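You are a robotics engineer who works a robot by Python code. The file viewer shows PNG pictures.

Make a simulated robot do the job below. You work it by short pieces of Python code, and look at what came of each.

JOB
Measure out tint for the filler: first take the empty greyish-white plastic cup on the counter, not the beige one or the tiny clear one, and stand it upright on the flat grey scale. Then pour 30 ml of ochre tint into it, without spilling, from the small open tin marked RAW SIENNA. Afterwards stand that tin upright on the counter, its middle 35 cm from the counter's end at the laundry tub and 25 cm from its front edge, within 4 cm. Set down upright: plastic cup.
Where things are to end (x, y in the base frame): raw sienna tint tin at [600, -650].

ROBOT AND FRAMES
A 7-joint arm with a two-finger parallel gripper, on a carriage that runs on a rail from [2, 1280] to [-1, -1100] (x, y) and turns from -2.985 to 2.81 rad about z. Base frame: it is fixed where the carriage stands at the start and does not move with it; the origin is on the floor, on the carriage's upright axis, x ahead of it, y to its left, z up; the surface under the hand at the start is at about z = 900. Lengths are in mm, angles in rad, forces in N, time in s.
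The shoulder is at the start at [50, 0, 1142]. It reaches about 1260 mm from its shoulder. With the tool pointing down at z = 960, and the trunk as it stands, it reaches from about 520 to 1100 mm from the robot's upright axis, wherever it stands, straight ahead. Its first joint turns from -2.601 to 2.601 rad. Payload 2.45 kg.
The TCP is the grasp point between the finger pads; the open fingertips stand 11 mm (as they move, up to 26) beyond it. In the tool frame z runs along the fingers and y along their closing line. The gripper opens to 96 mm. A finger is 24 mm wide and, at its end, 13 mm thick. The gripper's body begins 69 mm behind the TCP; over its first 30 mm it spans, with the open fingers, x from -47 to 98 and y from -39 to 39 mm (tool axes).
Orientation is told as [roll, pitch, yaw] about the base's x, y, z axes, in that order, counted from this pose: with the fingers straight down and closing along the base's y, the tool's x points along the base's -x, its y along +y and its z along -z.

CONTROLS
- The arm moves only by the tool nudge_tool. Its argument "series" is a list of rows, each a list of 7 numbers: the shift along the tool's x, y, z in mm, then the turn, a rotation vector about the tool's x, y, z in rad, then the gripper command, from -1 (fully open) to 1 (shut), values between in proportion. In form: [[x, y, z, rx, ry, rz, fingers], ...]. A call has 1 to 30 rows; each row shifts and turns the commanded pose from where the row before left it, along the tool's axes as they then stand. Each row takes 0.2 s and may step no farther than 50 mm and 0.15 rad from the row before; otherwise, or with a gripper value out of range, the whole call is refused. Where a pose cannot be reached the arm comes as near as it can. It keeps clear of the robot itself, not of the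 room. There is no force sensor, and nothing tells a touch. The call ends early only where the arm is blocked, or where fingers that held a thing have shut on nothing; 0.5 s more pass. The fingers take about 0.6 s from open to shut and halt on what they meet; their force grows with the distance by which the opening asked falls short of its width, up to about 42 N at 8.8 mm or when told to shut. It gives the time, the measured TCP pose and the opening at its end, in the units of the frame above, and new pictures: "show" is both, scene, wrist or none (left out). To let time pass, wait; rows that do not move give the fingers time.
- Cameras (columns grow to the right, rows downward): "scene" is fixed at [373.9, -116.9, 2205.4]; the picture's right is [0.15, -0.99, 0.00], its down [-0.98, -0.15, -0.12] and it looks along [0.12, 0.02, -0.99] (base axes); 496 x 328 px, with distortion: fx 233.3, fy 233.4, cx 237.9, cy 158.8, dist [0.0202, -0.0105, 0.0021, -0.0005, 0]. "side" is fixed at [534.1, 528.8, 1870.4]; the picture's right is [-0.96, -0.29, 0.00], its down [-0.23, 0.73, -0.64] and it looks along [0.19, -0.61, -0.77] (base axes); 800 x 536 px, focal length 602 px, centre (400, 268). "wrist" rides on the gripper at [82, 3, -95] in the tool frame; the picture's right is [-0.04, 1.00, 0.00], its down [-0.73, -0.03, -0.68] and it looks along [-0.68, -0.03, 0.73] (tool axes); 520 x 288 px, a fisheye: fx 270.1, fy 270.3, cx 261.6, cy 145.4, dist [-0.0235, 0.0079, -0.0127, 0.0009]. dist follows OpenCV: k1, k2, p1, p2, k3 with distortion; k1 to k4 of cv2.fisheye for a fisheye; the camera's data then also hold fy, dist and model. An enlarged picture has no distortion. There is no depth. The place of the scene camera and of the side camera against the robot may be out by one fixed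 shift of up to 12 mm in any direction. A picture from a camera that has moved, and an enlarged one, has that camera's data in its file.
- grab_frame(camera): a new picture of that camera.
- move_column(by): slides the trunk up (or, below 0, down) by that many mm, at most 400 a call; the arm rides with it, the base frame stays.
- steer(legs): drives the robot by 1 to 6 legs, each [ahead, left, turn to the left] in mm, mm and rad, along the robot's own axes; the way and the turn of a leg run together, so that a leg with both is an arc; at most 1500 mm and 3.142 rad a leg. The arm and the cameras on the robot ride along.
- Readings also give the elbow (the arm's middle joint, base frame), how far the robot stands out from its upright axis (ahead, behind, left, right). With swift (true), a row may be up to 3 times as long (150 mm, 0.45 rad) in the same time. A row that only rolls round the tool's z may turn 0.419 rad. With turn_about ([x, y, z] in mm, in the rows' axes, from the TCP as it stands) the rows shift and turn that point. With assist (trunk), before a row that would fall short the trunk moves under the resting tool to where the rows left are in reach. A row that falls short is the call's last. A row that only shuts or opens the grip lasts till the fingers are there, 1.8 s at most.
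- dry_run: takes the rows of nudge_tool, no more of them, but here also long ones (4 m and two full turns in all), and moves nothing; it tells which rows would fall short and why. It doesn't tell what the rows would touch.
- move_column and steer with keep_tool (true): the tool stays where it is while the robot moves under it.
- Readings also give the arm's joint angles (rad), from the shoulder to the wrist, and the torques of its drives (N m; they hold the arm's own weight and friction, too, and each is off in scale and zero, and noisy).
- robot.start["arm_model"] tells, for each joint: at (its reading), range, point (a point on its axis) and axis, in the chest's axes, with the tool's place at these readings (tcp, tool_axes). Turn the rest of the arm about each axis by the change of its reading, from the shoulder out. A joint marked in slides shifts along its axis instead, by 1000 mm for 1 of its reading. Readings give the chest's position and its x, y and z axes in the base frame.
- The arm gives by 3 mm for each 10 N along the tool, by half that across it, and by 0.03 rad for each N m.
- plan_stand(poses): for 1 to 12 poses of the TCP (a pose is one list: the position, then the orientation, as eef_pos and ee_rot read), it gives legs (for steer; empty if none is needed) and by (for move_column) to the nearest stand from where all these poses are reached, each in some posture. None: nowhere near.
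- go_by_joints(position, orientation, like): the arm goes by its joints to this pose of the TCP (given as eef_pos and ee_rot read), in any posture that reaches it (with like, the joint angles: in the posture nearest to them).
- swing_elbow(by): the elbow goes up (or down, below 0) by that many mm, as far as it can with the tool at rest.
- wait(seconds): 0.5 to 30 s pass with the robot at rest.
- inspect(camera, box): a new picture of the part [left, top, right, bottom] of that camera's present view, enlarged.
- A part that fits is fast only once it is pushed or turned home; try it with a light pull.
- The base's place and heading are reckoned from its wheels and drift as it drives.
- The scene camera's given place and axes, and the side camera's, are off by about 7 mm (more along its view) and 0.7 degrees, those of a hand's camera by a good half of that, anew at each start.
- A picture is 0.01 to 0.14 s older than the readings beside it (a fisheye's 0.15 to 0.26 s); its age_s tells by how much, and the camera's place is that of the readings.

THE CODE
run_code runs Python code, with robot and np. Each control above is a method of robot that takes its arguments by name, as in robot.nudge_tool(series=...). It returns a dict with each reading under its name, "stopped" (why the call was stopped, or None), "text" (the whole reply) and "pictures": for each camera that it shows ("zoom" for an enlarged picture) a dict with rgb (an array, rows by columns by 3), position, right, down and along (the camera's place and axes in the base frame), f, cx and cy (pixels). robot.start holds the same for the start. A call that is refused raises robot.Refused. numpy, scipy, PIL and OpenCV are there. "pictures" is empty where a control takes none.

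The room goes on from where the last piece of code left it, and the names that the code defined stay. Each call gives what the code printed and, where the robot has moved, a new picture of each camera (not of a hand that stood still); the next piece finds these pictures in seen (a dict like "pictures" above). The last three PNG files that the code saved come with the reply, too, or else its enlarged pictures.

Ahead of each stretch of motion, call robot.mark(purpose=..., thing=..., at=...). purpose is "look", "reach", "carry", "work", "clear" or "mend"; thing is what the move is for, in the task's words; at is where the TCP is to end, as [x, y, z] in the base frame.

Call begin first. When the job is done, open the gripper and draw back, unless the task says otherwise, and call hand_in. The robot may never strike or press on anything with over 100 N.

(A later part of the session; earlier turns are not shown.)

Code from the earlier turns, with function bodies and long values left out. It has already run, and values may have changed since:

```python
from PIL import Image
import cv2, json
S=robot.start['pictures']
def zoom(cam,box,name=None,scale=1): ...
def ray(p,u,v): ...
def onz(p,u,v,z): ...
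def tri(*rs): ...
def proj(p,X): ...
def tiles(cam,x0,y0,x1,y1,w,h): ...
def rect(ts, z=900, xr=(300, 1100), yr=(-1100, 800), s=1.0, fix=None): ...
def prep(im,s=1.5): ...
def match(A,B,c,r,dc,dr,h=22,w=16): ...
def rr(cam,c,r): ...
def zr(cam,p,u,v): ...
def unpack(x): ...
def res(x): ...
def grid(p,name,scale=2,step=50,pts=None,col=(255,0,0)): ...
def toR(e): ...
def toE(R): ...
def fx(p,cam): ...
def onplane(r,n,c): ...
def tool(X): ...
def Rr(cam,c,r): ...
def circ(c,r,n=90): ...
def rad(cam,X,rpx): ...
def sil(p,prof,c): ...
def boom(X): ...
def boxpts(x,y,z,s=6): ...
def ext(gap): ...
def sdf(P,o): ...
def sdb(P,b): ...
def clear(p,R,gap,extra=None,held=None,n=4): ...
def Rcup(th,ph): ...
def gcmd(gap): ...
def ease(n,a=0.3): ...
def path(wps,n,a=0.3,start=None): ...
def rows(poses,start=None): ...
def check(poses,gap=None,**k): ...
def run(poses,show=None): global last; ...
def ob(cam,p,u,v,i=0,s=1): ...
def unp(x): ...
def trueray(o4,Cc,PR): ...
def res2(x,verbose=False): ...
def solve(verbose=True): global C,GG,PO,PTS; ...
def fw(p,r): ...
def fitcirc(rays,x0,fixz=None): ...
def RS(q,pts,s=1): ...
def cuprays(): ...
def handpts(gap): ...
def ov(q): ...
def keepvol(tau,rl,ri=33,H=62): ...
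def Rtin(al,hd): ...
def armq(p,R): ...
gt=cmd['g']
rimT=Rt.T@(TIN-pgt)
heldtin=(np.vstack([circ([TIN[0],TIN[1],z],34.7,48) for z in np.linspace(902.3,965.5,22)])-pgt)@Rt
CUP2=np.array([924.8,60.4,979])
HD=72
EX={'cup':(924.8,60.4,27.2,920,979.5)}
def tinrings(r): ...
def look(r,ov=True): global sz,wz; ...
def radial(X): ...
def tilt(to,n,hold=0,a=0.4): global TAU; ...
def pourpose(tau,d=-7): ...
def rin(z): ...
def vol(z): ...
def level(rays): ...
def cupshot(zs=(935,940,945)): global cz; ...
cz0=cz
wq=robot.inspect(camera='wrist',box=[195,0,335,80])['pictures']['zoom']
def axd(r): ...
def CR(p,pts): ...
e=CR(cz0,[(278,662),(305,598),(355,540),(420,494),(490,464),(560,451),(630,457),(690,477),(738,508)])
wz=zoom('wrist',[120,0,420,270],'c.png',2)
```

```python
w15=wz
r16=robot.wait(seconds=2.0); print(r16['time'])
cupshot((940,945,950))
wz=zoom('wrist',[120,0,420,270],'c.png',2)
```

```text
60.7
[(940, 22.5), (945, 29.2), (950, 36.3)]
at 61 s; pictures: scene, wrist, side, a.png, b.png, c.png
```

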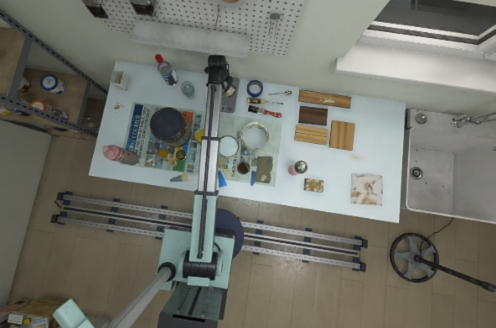

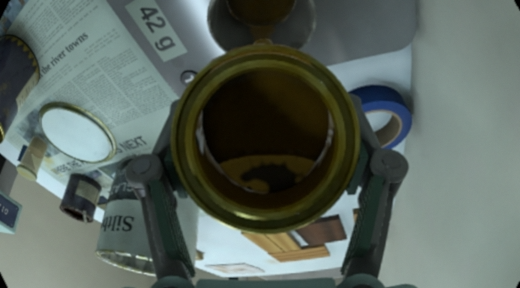

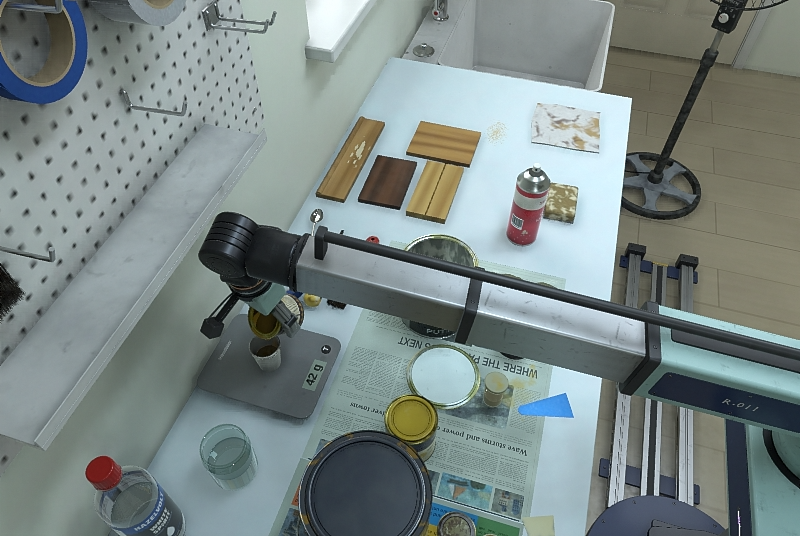

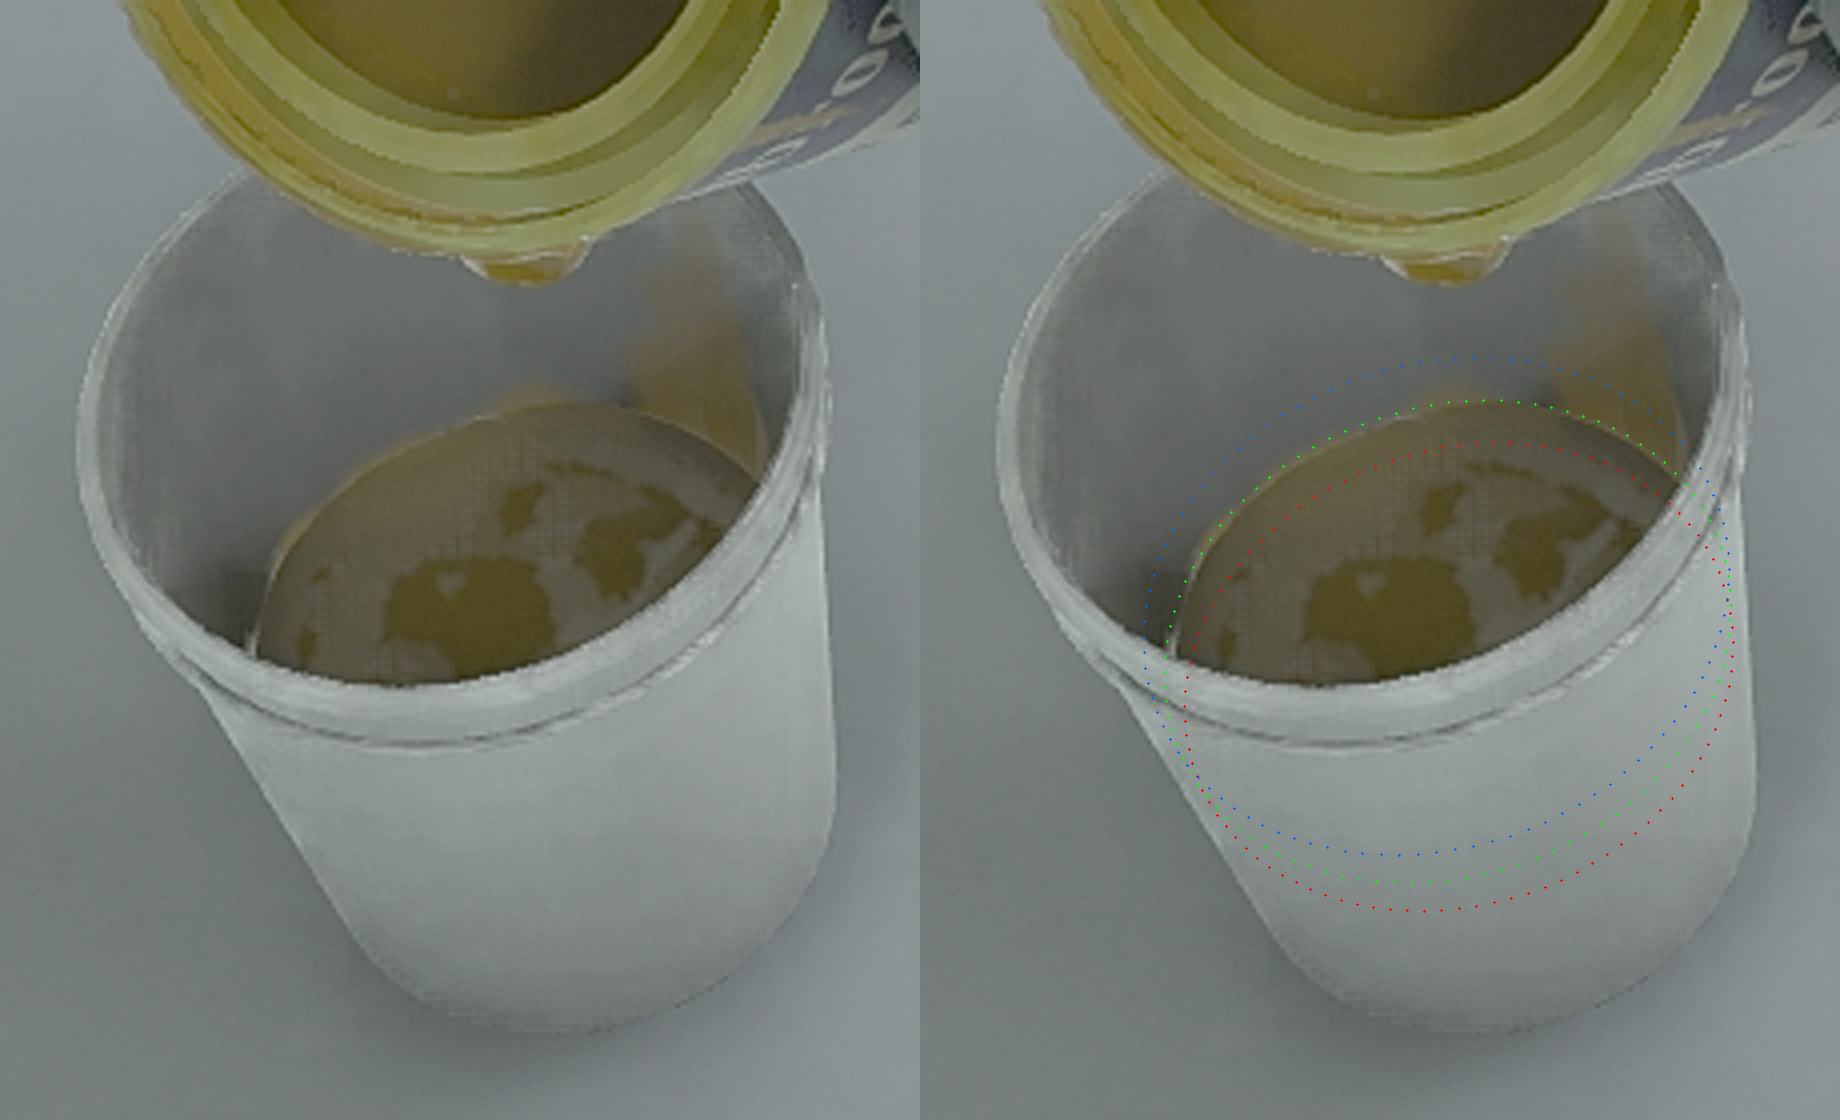

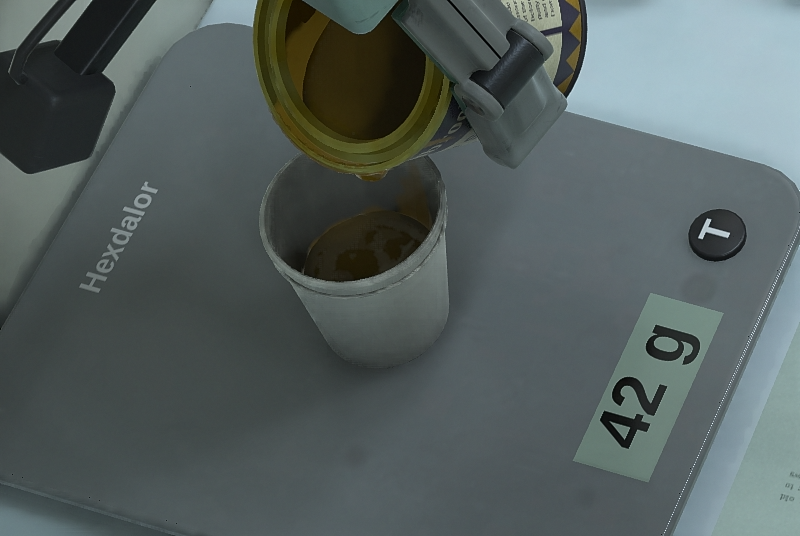

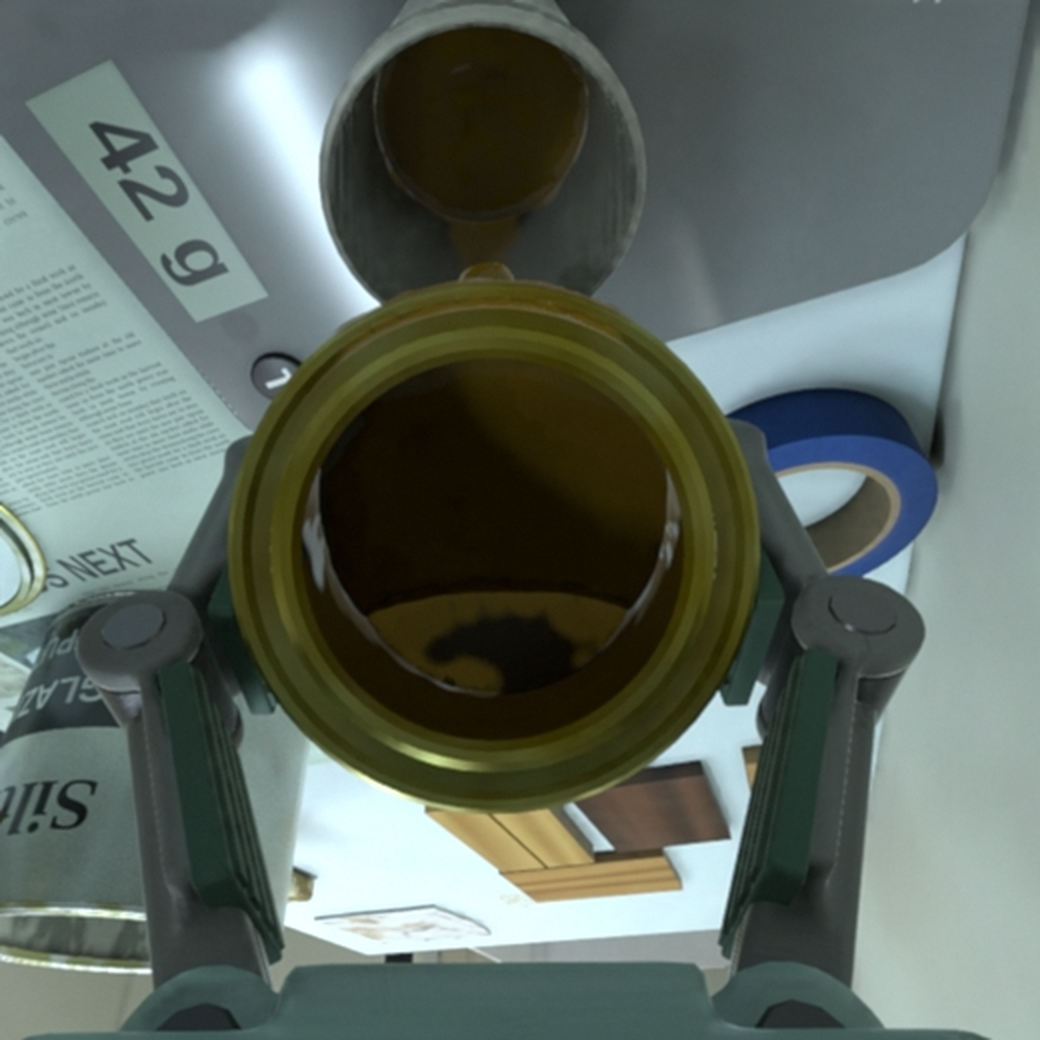

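```python
Rf=Rtin(40,48); pfin=np.array([599.5,-650,940.6])-(Rf@rimT)*[1,1,0]
ph=path([((897,-8,1032),Rtin(18,HD),gt),((868,-75,1045),Rtin(40,70),gt),((815,-330,1058),Rtin(40,58),gt),((665,-590,1030),Rtin(40,49),gt),(pfin+[2,2,40],Rf,gt),(pfin+[0,0,9],Rf,gt)],30,a=0.25)
check(ph,gap=66,extra=EX,held=heldtin)
for p,R,g in ph[::4]: print(p.round(),armq(p,R))
print(np.linalg.norm(np.array(rows(ph))[:,:3],axis=1).round(),np.linalg.norm(np.array(rows(ph))[:,3:6],axis=1).round(2))
print(robot.dry_run(series=rows(ph))['text'])
cupshot((940,945,950))
```

```text
rows 30 max step 45.3 0.147
[((5.0, 0), ('held', 'cup')), ((8.3, 29), ('held', 'counter')), ((13.8, 3), ('wrist', 'shelf')), ((23.8, 3), ('boom', 'shelf')), ((24.6, 29), ('finger+', 'counter')), ((24.6, 29), ('finger-', 'counter')), ((29.9, 0), ('finger+', 'cup')), ((30.2, 0), ('finger-', 'cup'))]
[ 914.   27. 1026.] {'L': 883, 'W': array([ 925.,   63., 1239.]), 'j5': -0.16, 'j6': 1.74, 'j7': 1.93}
[ 907.   14. 1028.] {'L': 859, 'W': array([ 903.,    1., 1244.]), 'j5': 0.06, 'j6': 1.67, 'j7': 1.89}
[ 875.  -57. 1042.] {'L': 806, 'W': array([ 833., -174., 1220.]), 'j5': 0.61, 'j6': 1.58, 'j7': 1.73}
[ 842. -204. 1054.] {'L': 805, 'W': array([ 780., -328., 1220.]), 'j5': 0.7, 'j6': 1.62, 'j7': 1.66}
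[ 800. -371. 1057.] {'L': 836, 'W': array([ 724., -487., 1223.]), 'j5': 0.7, 'j6': 1.67, 'j7': 1.6}
[ 717. -522. 1044.] {'L': 861, 'W': array([ 631., -631., 1210.]), 'j5': 0.7, 'j6': 1.73, 'j7': 1.5}
[ 613. -638. 1001.] {'L': 880, 'W': array([ 520., -742., 1167.]), 'j5': 0.68, 'j6': 1.77, 'j7': 1.37}
[ 599. -650.  950.] {'L': 882, 'W': array([ 506., -754., 1116.]), 'j5': 0.67, 'j6': 1.74, 'j7': 1.32}
[ 0.  1.  2.  4.  8. 12. 16. 23. 28. 30. 36. 41. 44. 45. 44. 42. 41. 43.
 44. 44. 43. 42. 40. 42. 40. 24. 16. 12.  5.  1.] [0.   0.02 0.04 0.07 0.11 0.13 0.15 0.13 0.13 0.09 0.03 0.03 0.03 0.03
 0.03 0.03 0.02 0.02 0.02 0.02 0.02 0.02 0.02 0.01 0.01 0.   0.   0.
 0.   0.  ]
every row is in reach
[(940, 22.5), (945, 29.2), (950, 36.3)]
at 61 s; pictures: scene, wrist, side, a.png, b.png
```

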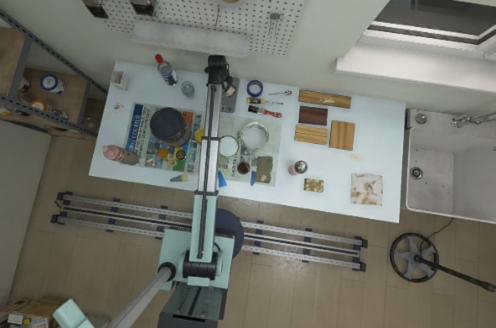

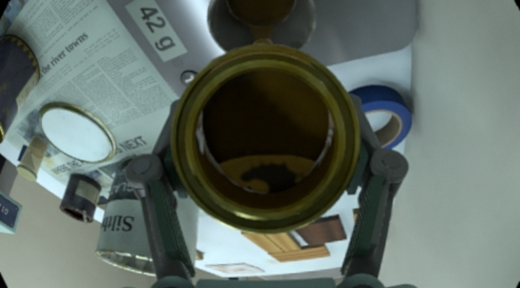

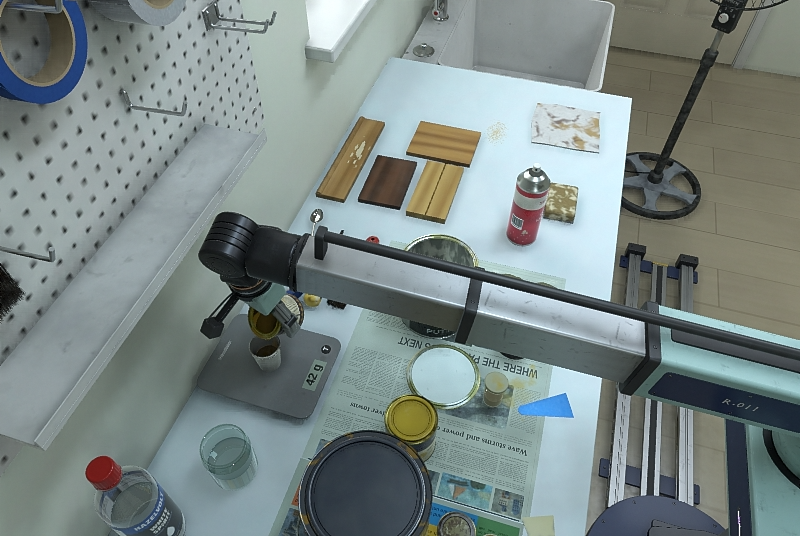

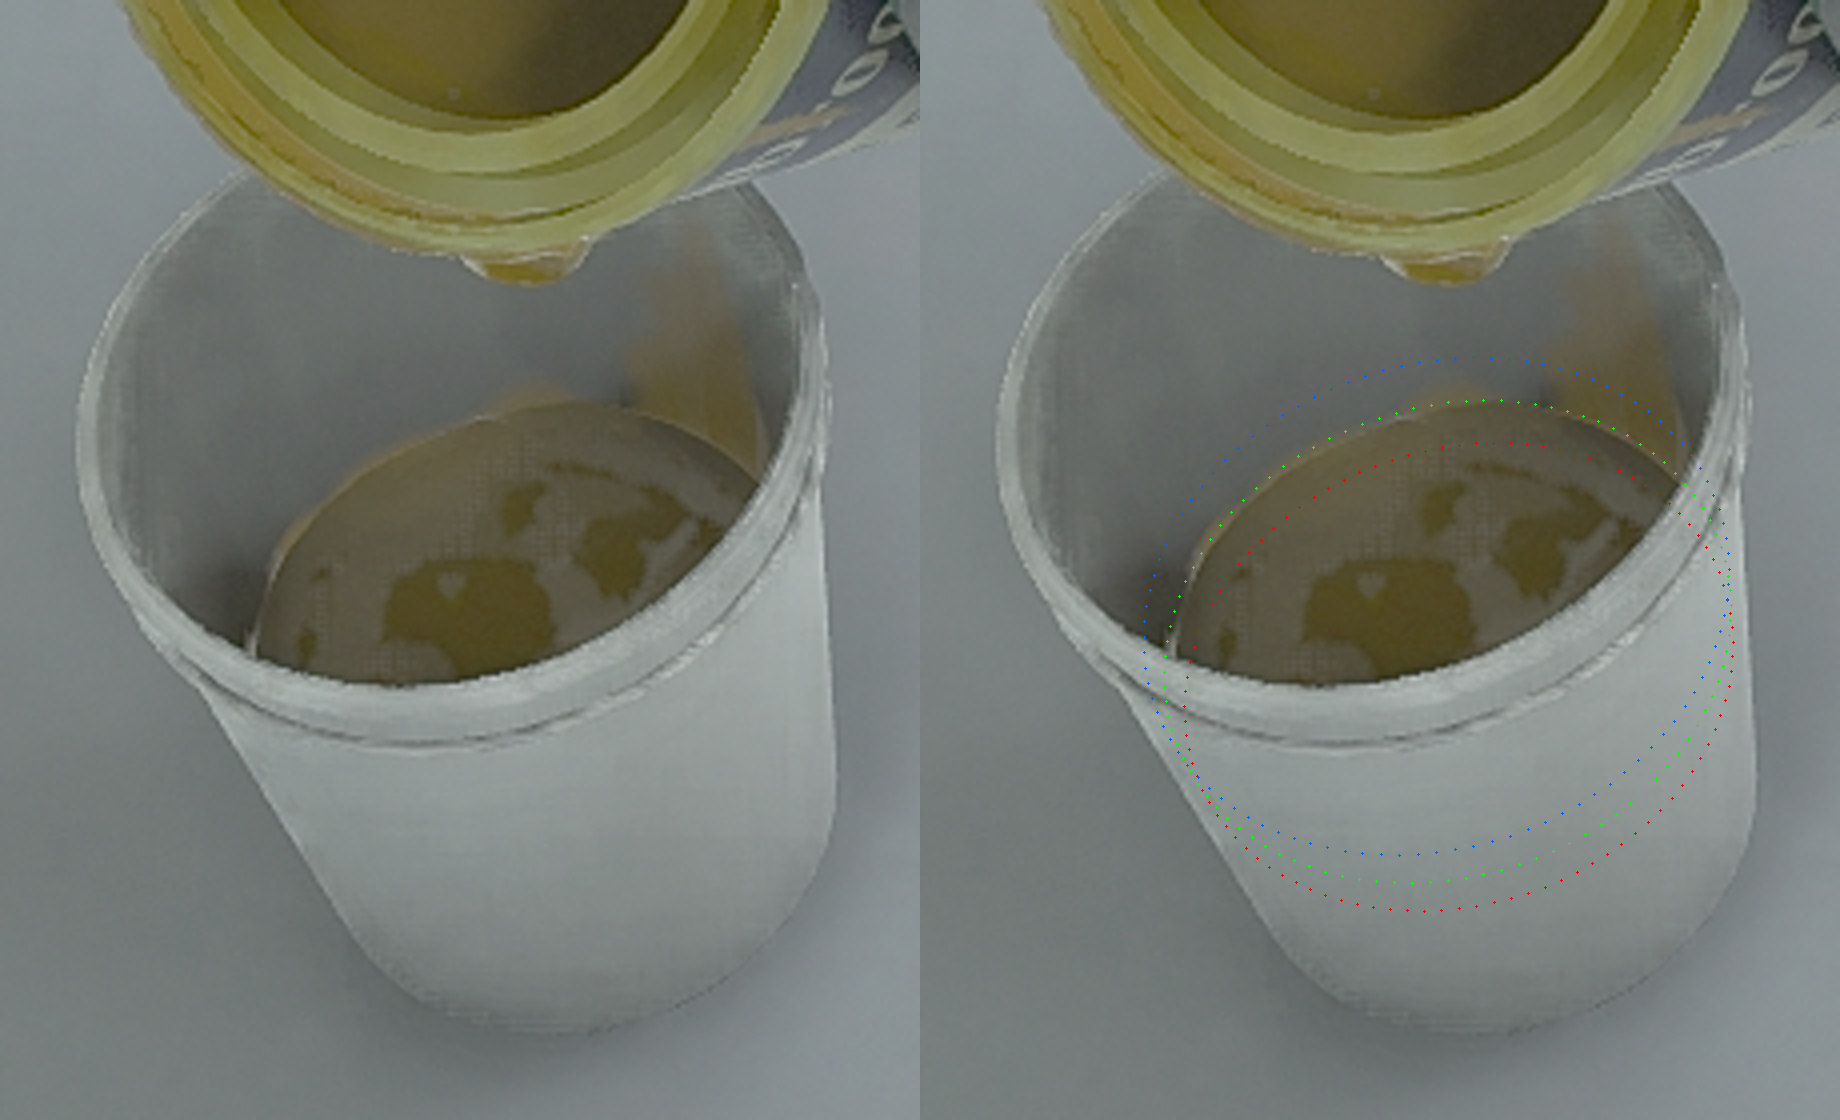

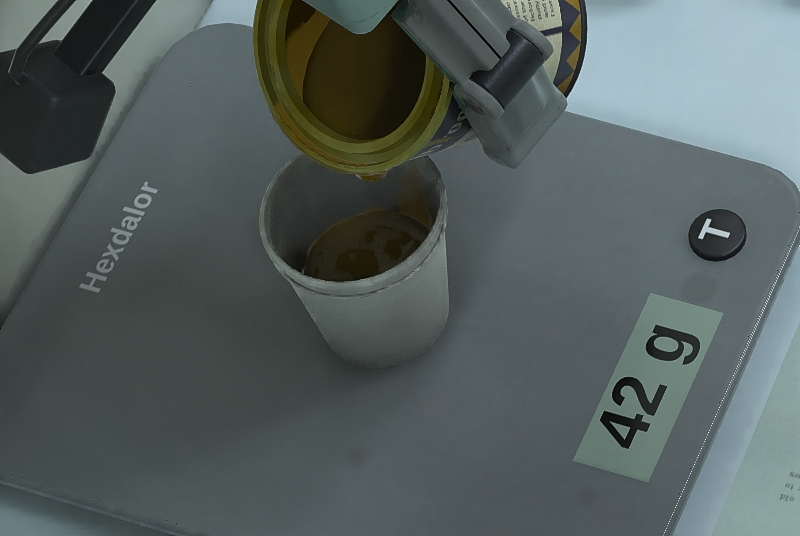

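```python
ph1=path([((897,-8,1031),Rtin(18,HD),gt),((866,-80,1045),Rtin(40,70),gt)],11,a=0.35)
check(ph1,gap=66,extra=EX,held=heldtin)
robot.mark(purpose='carry',thing='raw sienna tint tin',at=[599,-650,940])
r17=run(ph1)
s17=zoom('side',[205,310,340,400],'a.png',2)
u,v=proj(fx(S['side'],'side'),r17['eef_pos'])[0]
t17=zoom('side',[int(u)-67,int(v)-50,int(u)+68,int(v)+40]); Image.fromarray(cv2.resize((255*(t17['rgb']/255.)**0.65).astype(np.uint8),None,fx=2,fy=2,interpolation=cv2.INTER_CUBIC)).save('b.png')
c17=zoom('scene',[185,65,268,120],'c.png',3)
```

```text
rows 11 max step 22.9 0.135
[((5.0, 0), ('held', 'cup')), ((14.0, 2), ('wrist', 'shelf')), ((24.0, 2), ('boom', 'shelf')), ((29.9, 0), ('finger+', 'cup')), ((30.2, 0), ('finger-', 'cup')), ((31.2, 0), ('wrist', 'peg')), ((41.2, 0), ('boom', 'peg')), ((51.0, 1), ('held', 'scale'))]
t 63.4 stopped None [867.1, -80.0, 1043.8] [-0.002, 0.696, -1.923] gap 66.1 err [ 1.1  0.  -1.2] [-0.001  0.002 -0.002]
at 65 s; pictures: scene, wrist, side, a.png, b.png, c.png
```

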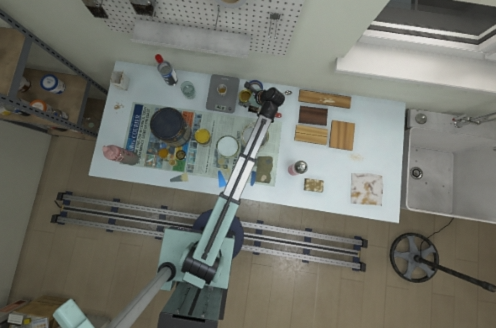

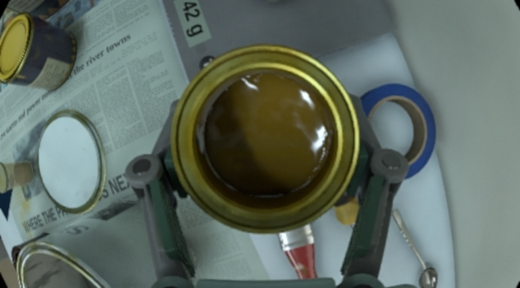

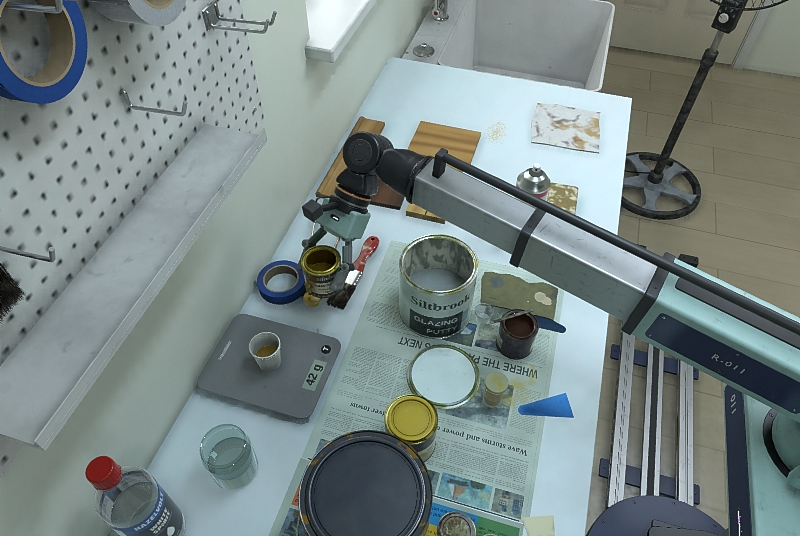

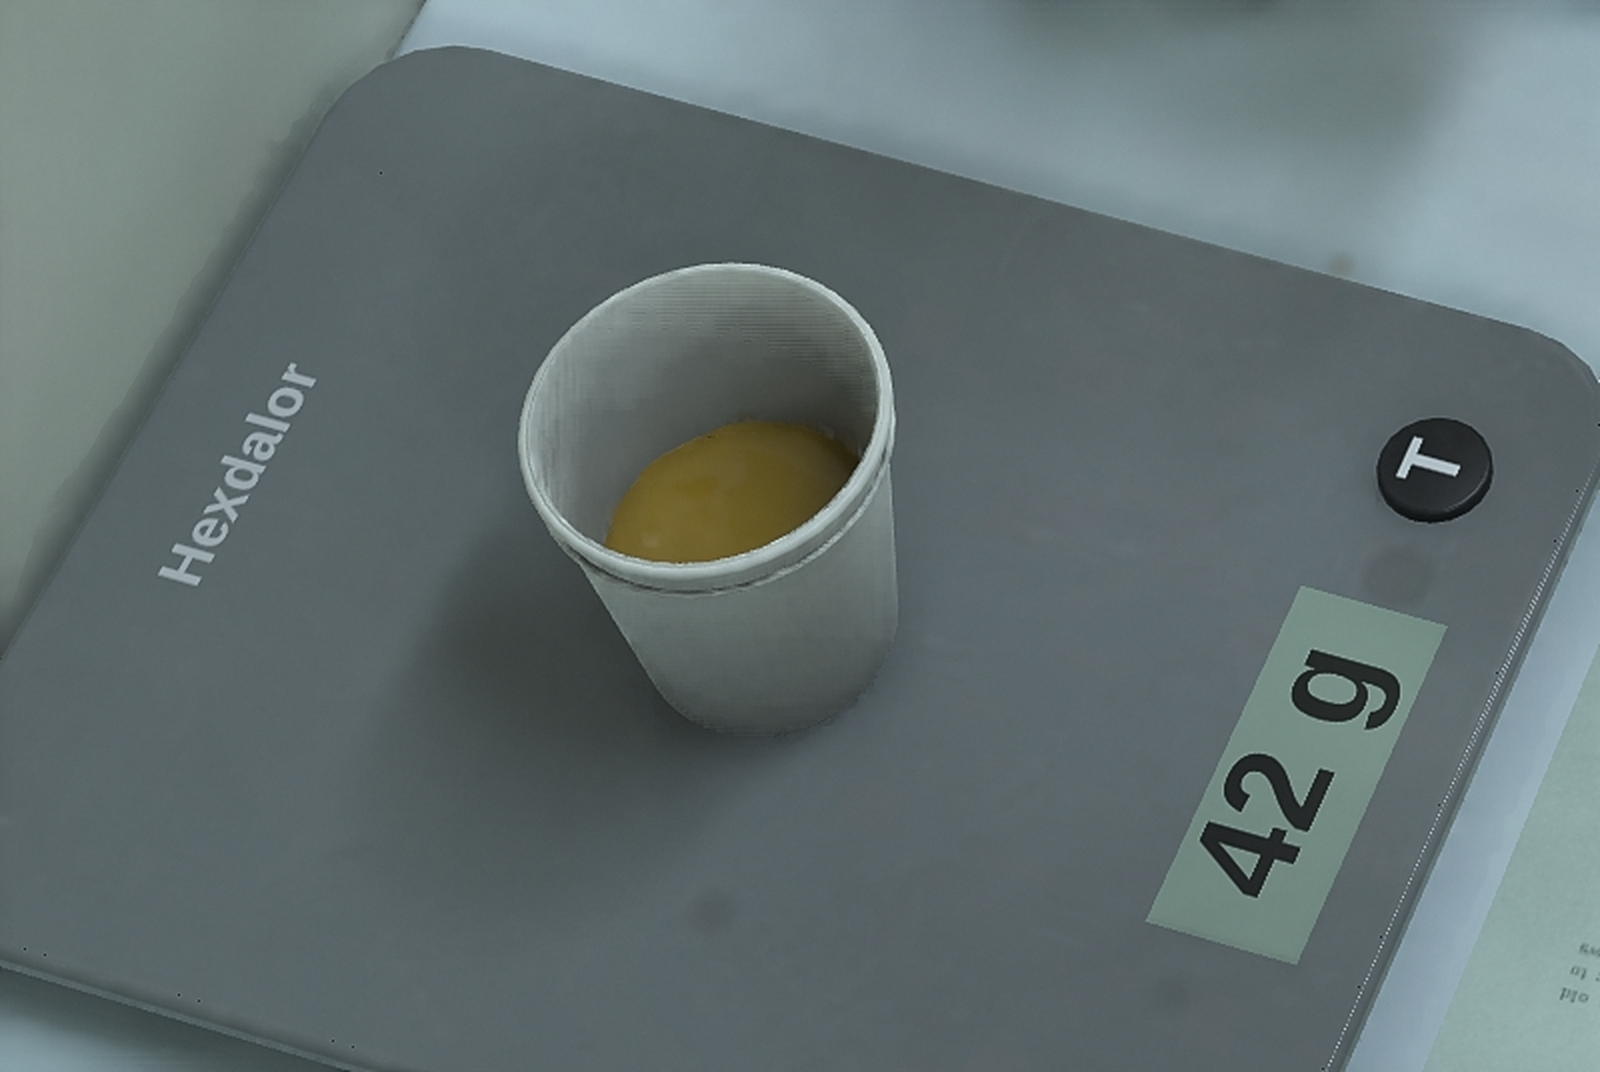

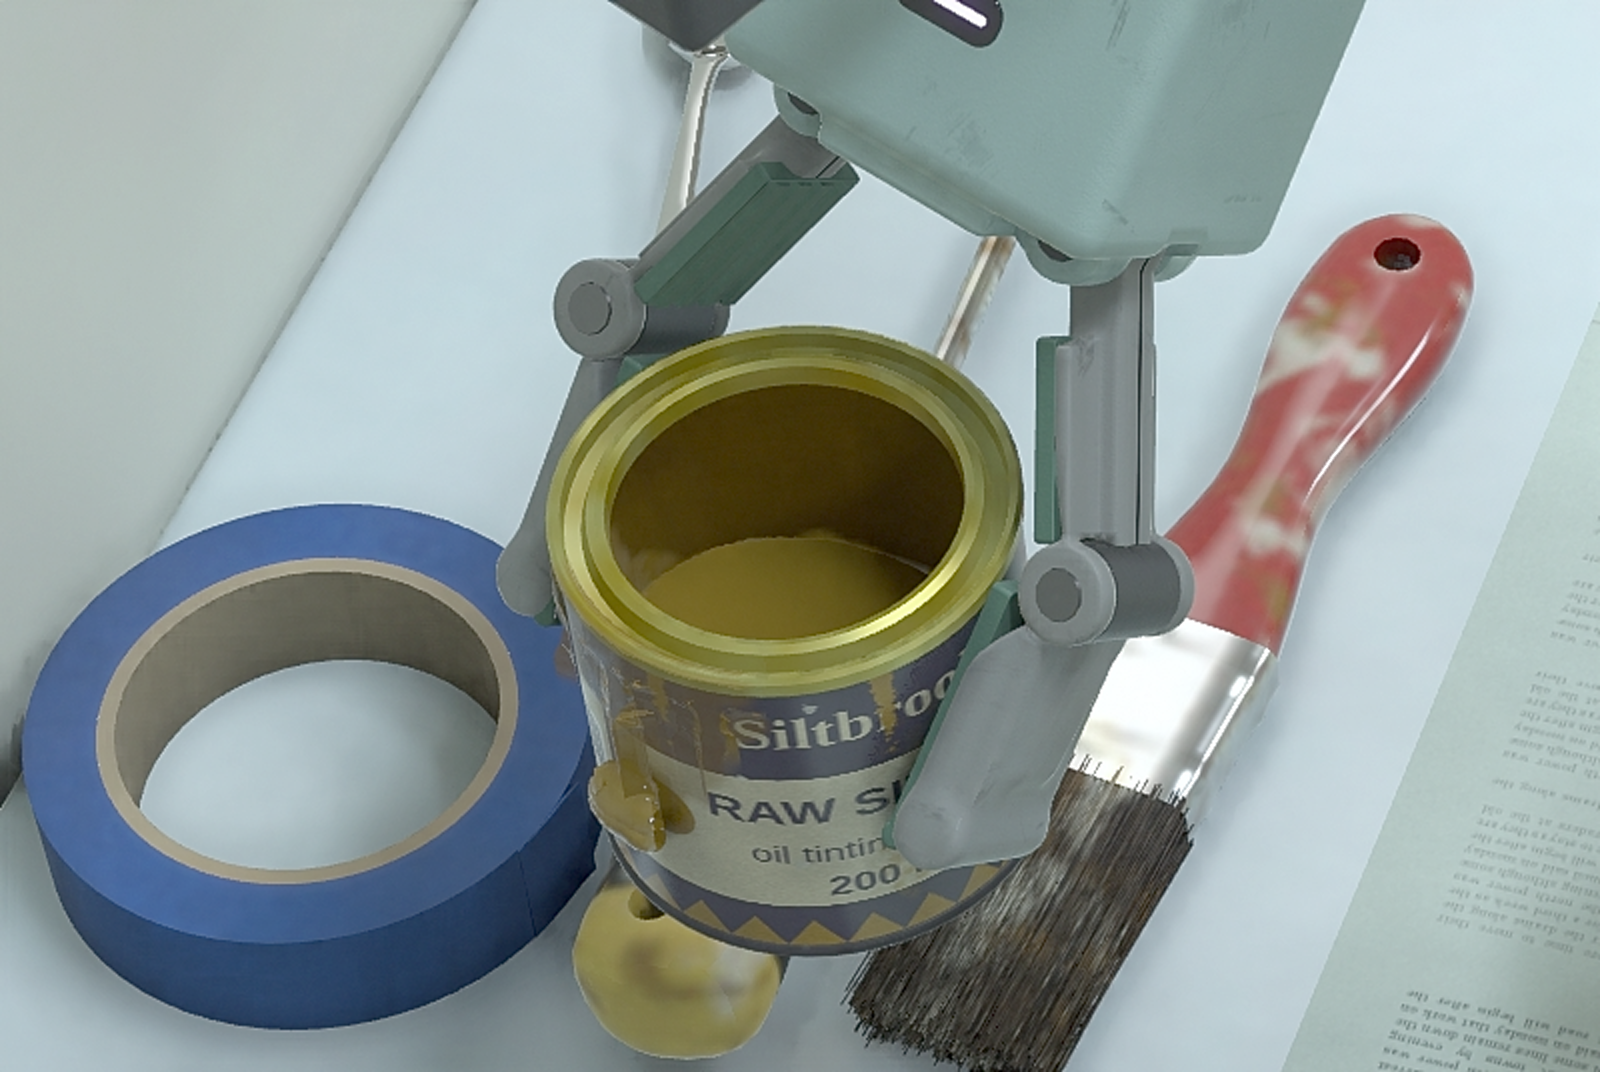

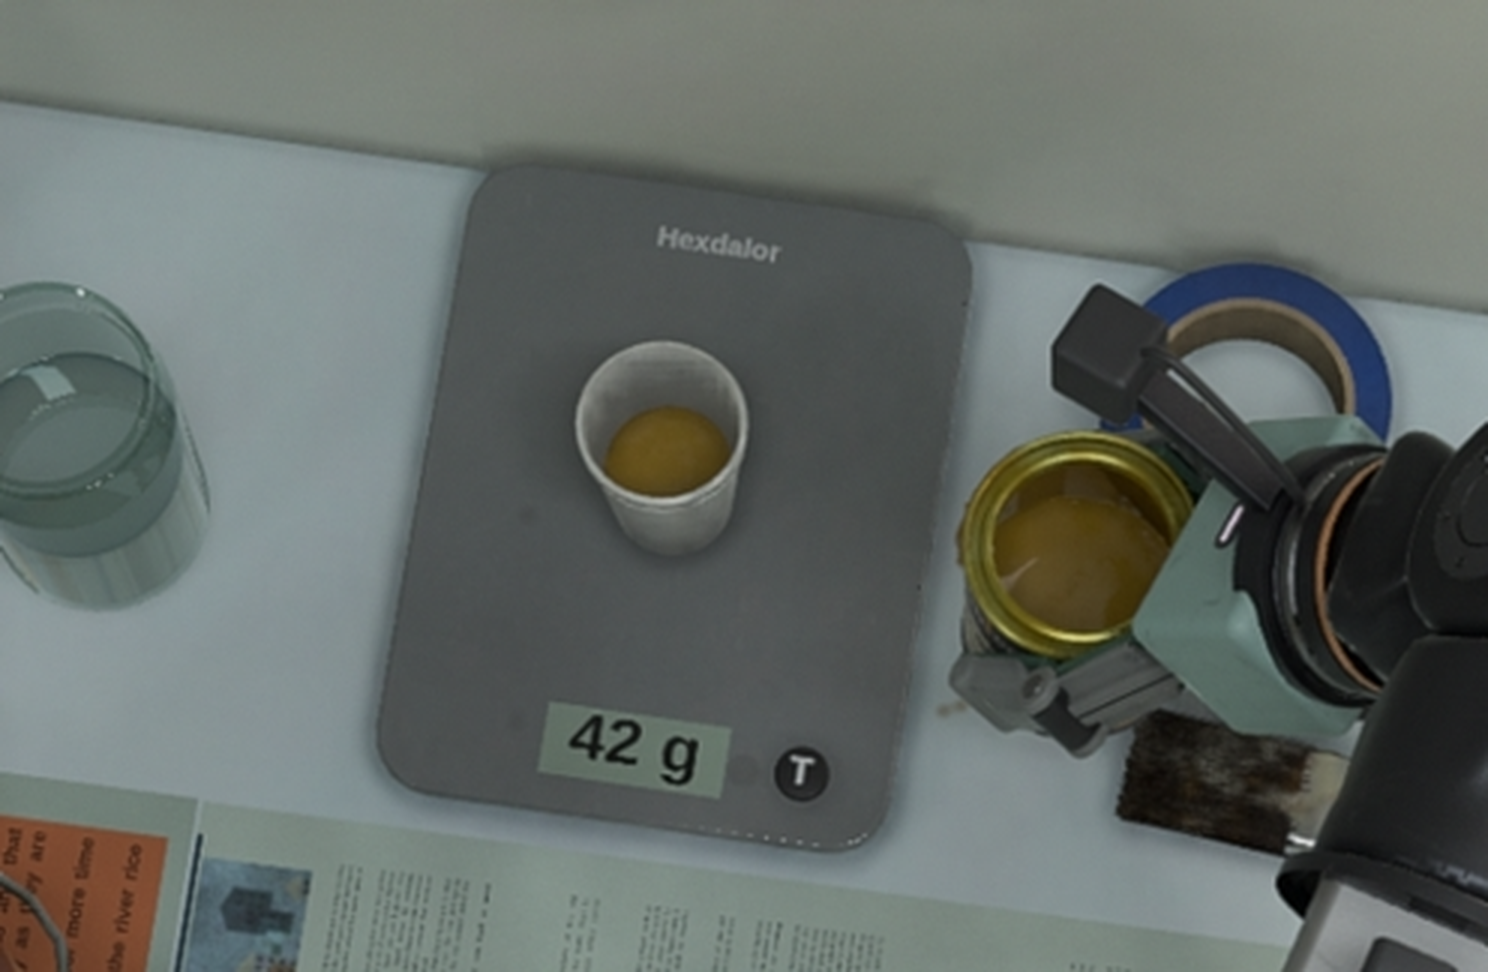

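```python
p=np.array(r17['eef_pos']);R=toR(r17['ee_rot']); rc_=p+R@rimT
q=fx(t17,'side')
fc=fitcirc(RS(q,[(609,530),(650,438),(730,393),(810,384),(900,405),(955,460),(960,520),(905,600),(820,638),(745,643),(660,615)],2),[*rc_,25],fixz=rc_[2]-1)[0]; print(rc_,fc)
lq=RS(q,[(650,585),(700,553),(770,537),(850,543),(920,570)],2)
for dz in (40,42,44,46): print(dz,[round(float(np.hypot(*(onplane(r,[0,0,1],rc_[2]-dz)[:2]-fc[:2]))),1) for r in lq])
ph2=path([((815,-330,1058),Rtin(40,58),gt),((665,-590,1030),Rtin(40,49),gt),(pfin+[2,2,40],Rf,gt),(pfin+[0,0,7],Rf,gt)],24,a=0.3)
check(ph2,gap=66,extra=EX,held=heldtin)
r18=run(ph2)
u,v=proj(fx(S['side'],'side'),r18['eef_pos'])[0]
t18=zoom('side',[int(u)-67,int(v)-45,int(u)+68,int(v)+45],'a.png',2)
```

```text
[ 867.754  -79.264 1068.498] [ 866.1  -78.2 1068.5   25.5]
40 [32.1, 31.4, 29.5, 27.2, 26.2]
42 [33.4, 33.0, 31.2, 28.9, 27.4]
44 [34.7, 34.6, 32.9, 30.5, 28.7]
46 [36.1, 36.2, 34.7, 32.2, 30.0]
rows 24 max step 43.1 0.033
[((6.3, 23), ('held', 'counter')), ((22.6, 23), ('finger+', 'counter')), ((22.6, 23), ('finger-', 'counter')), ((46.1, 12), ('boom', 'spray')), ((53.1, 5), ('finger-', 'putty')), ((70.9, 3), ('body', 'putty')), ((74.8, 5), ('held', 'putty')), ((75.7, 23), ('body', 'counter'))]
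t 71.8 stopped None [598.8, -651.3, 948.6] [-0.003, 0.695, -2.306] gap 66.1 err [ 0.1 -0.9  1. ] [-0.001  0.004 -0.   ]
at 72 s; pictures: scene, wrist, side, a.png
```

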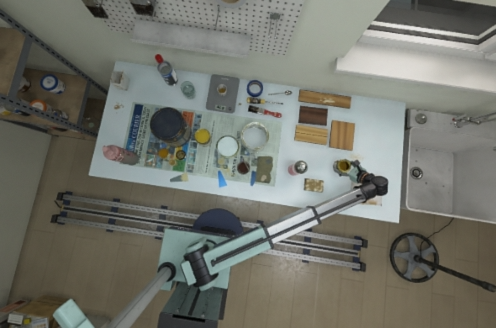

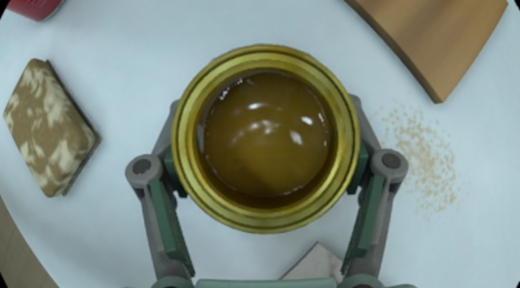

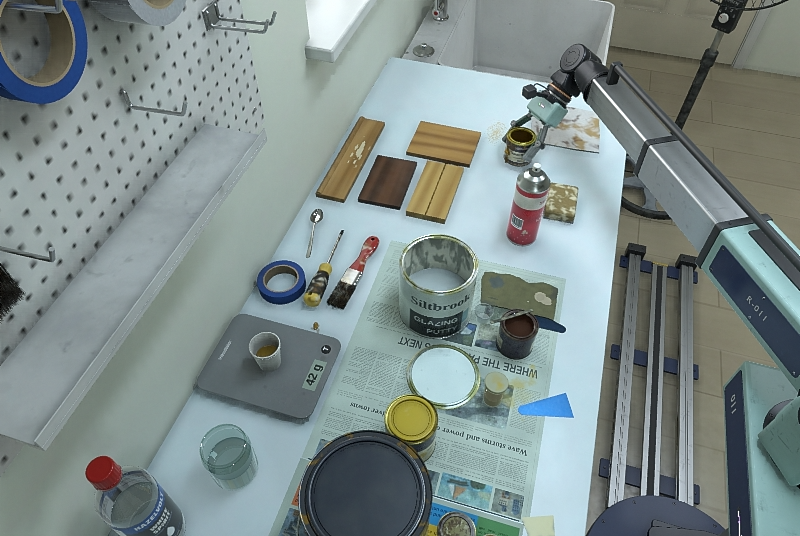

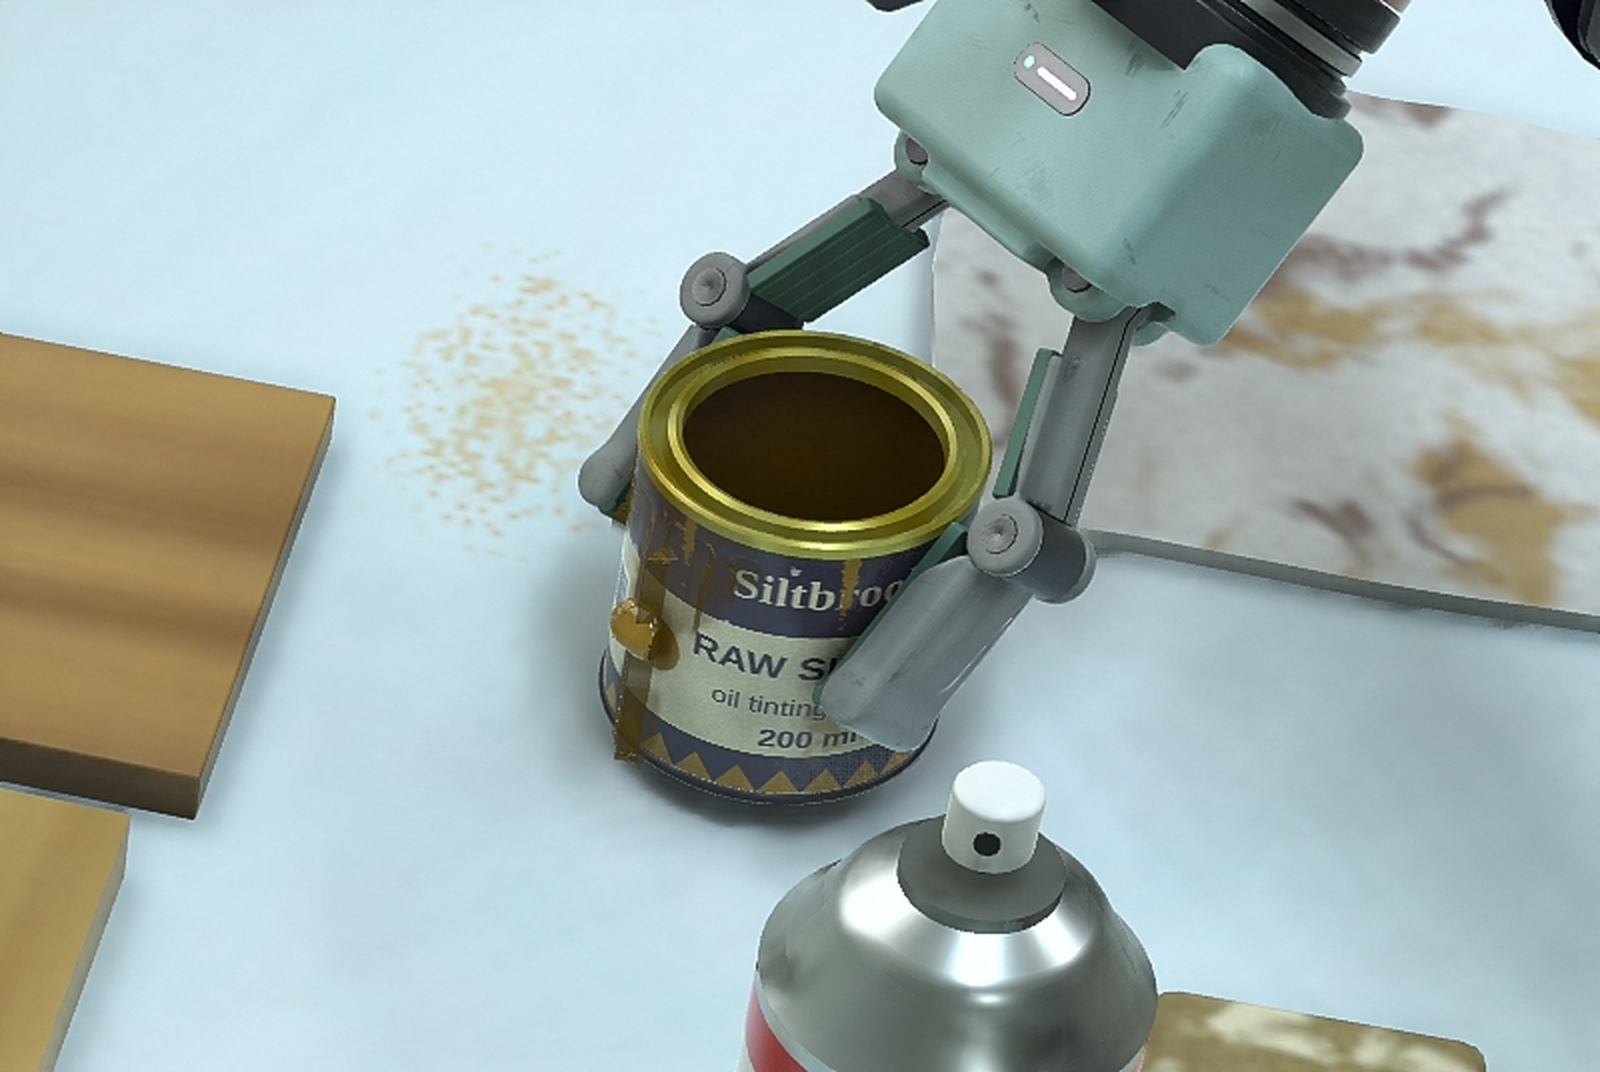

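```python
r19=run(path([(pfin+[0,0,-2.0],Rf,gt)],4,a=0.5))
print(r18['joint torques'],r19['joint torques'])
t19=zoom('side',[int(u)-67,int(v)-45,int(u)+68,int(v)+45],'a.png',2)
```

```text
t 72.8 stopped None [598.2, -650.9, 940.6] [0.001, 0.699, -2.302] gap 66.1 err [-0.5 -0.5  2. ] [ 0.    -0.001  0.001]
[0.13, 28.87, -1.97, 1.11, 0.9, -0.12, 0.08] [1.59, 25.64, -3.13, 0.59, 0.36, 0.04, 0.17]
at 73 s; pictures: scene, wrist, side, a.png
```

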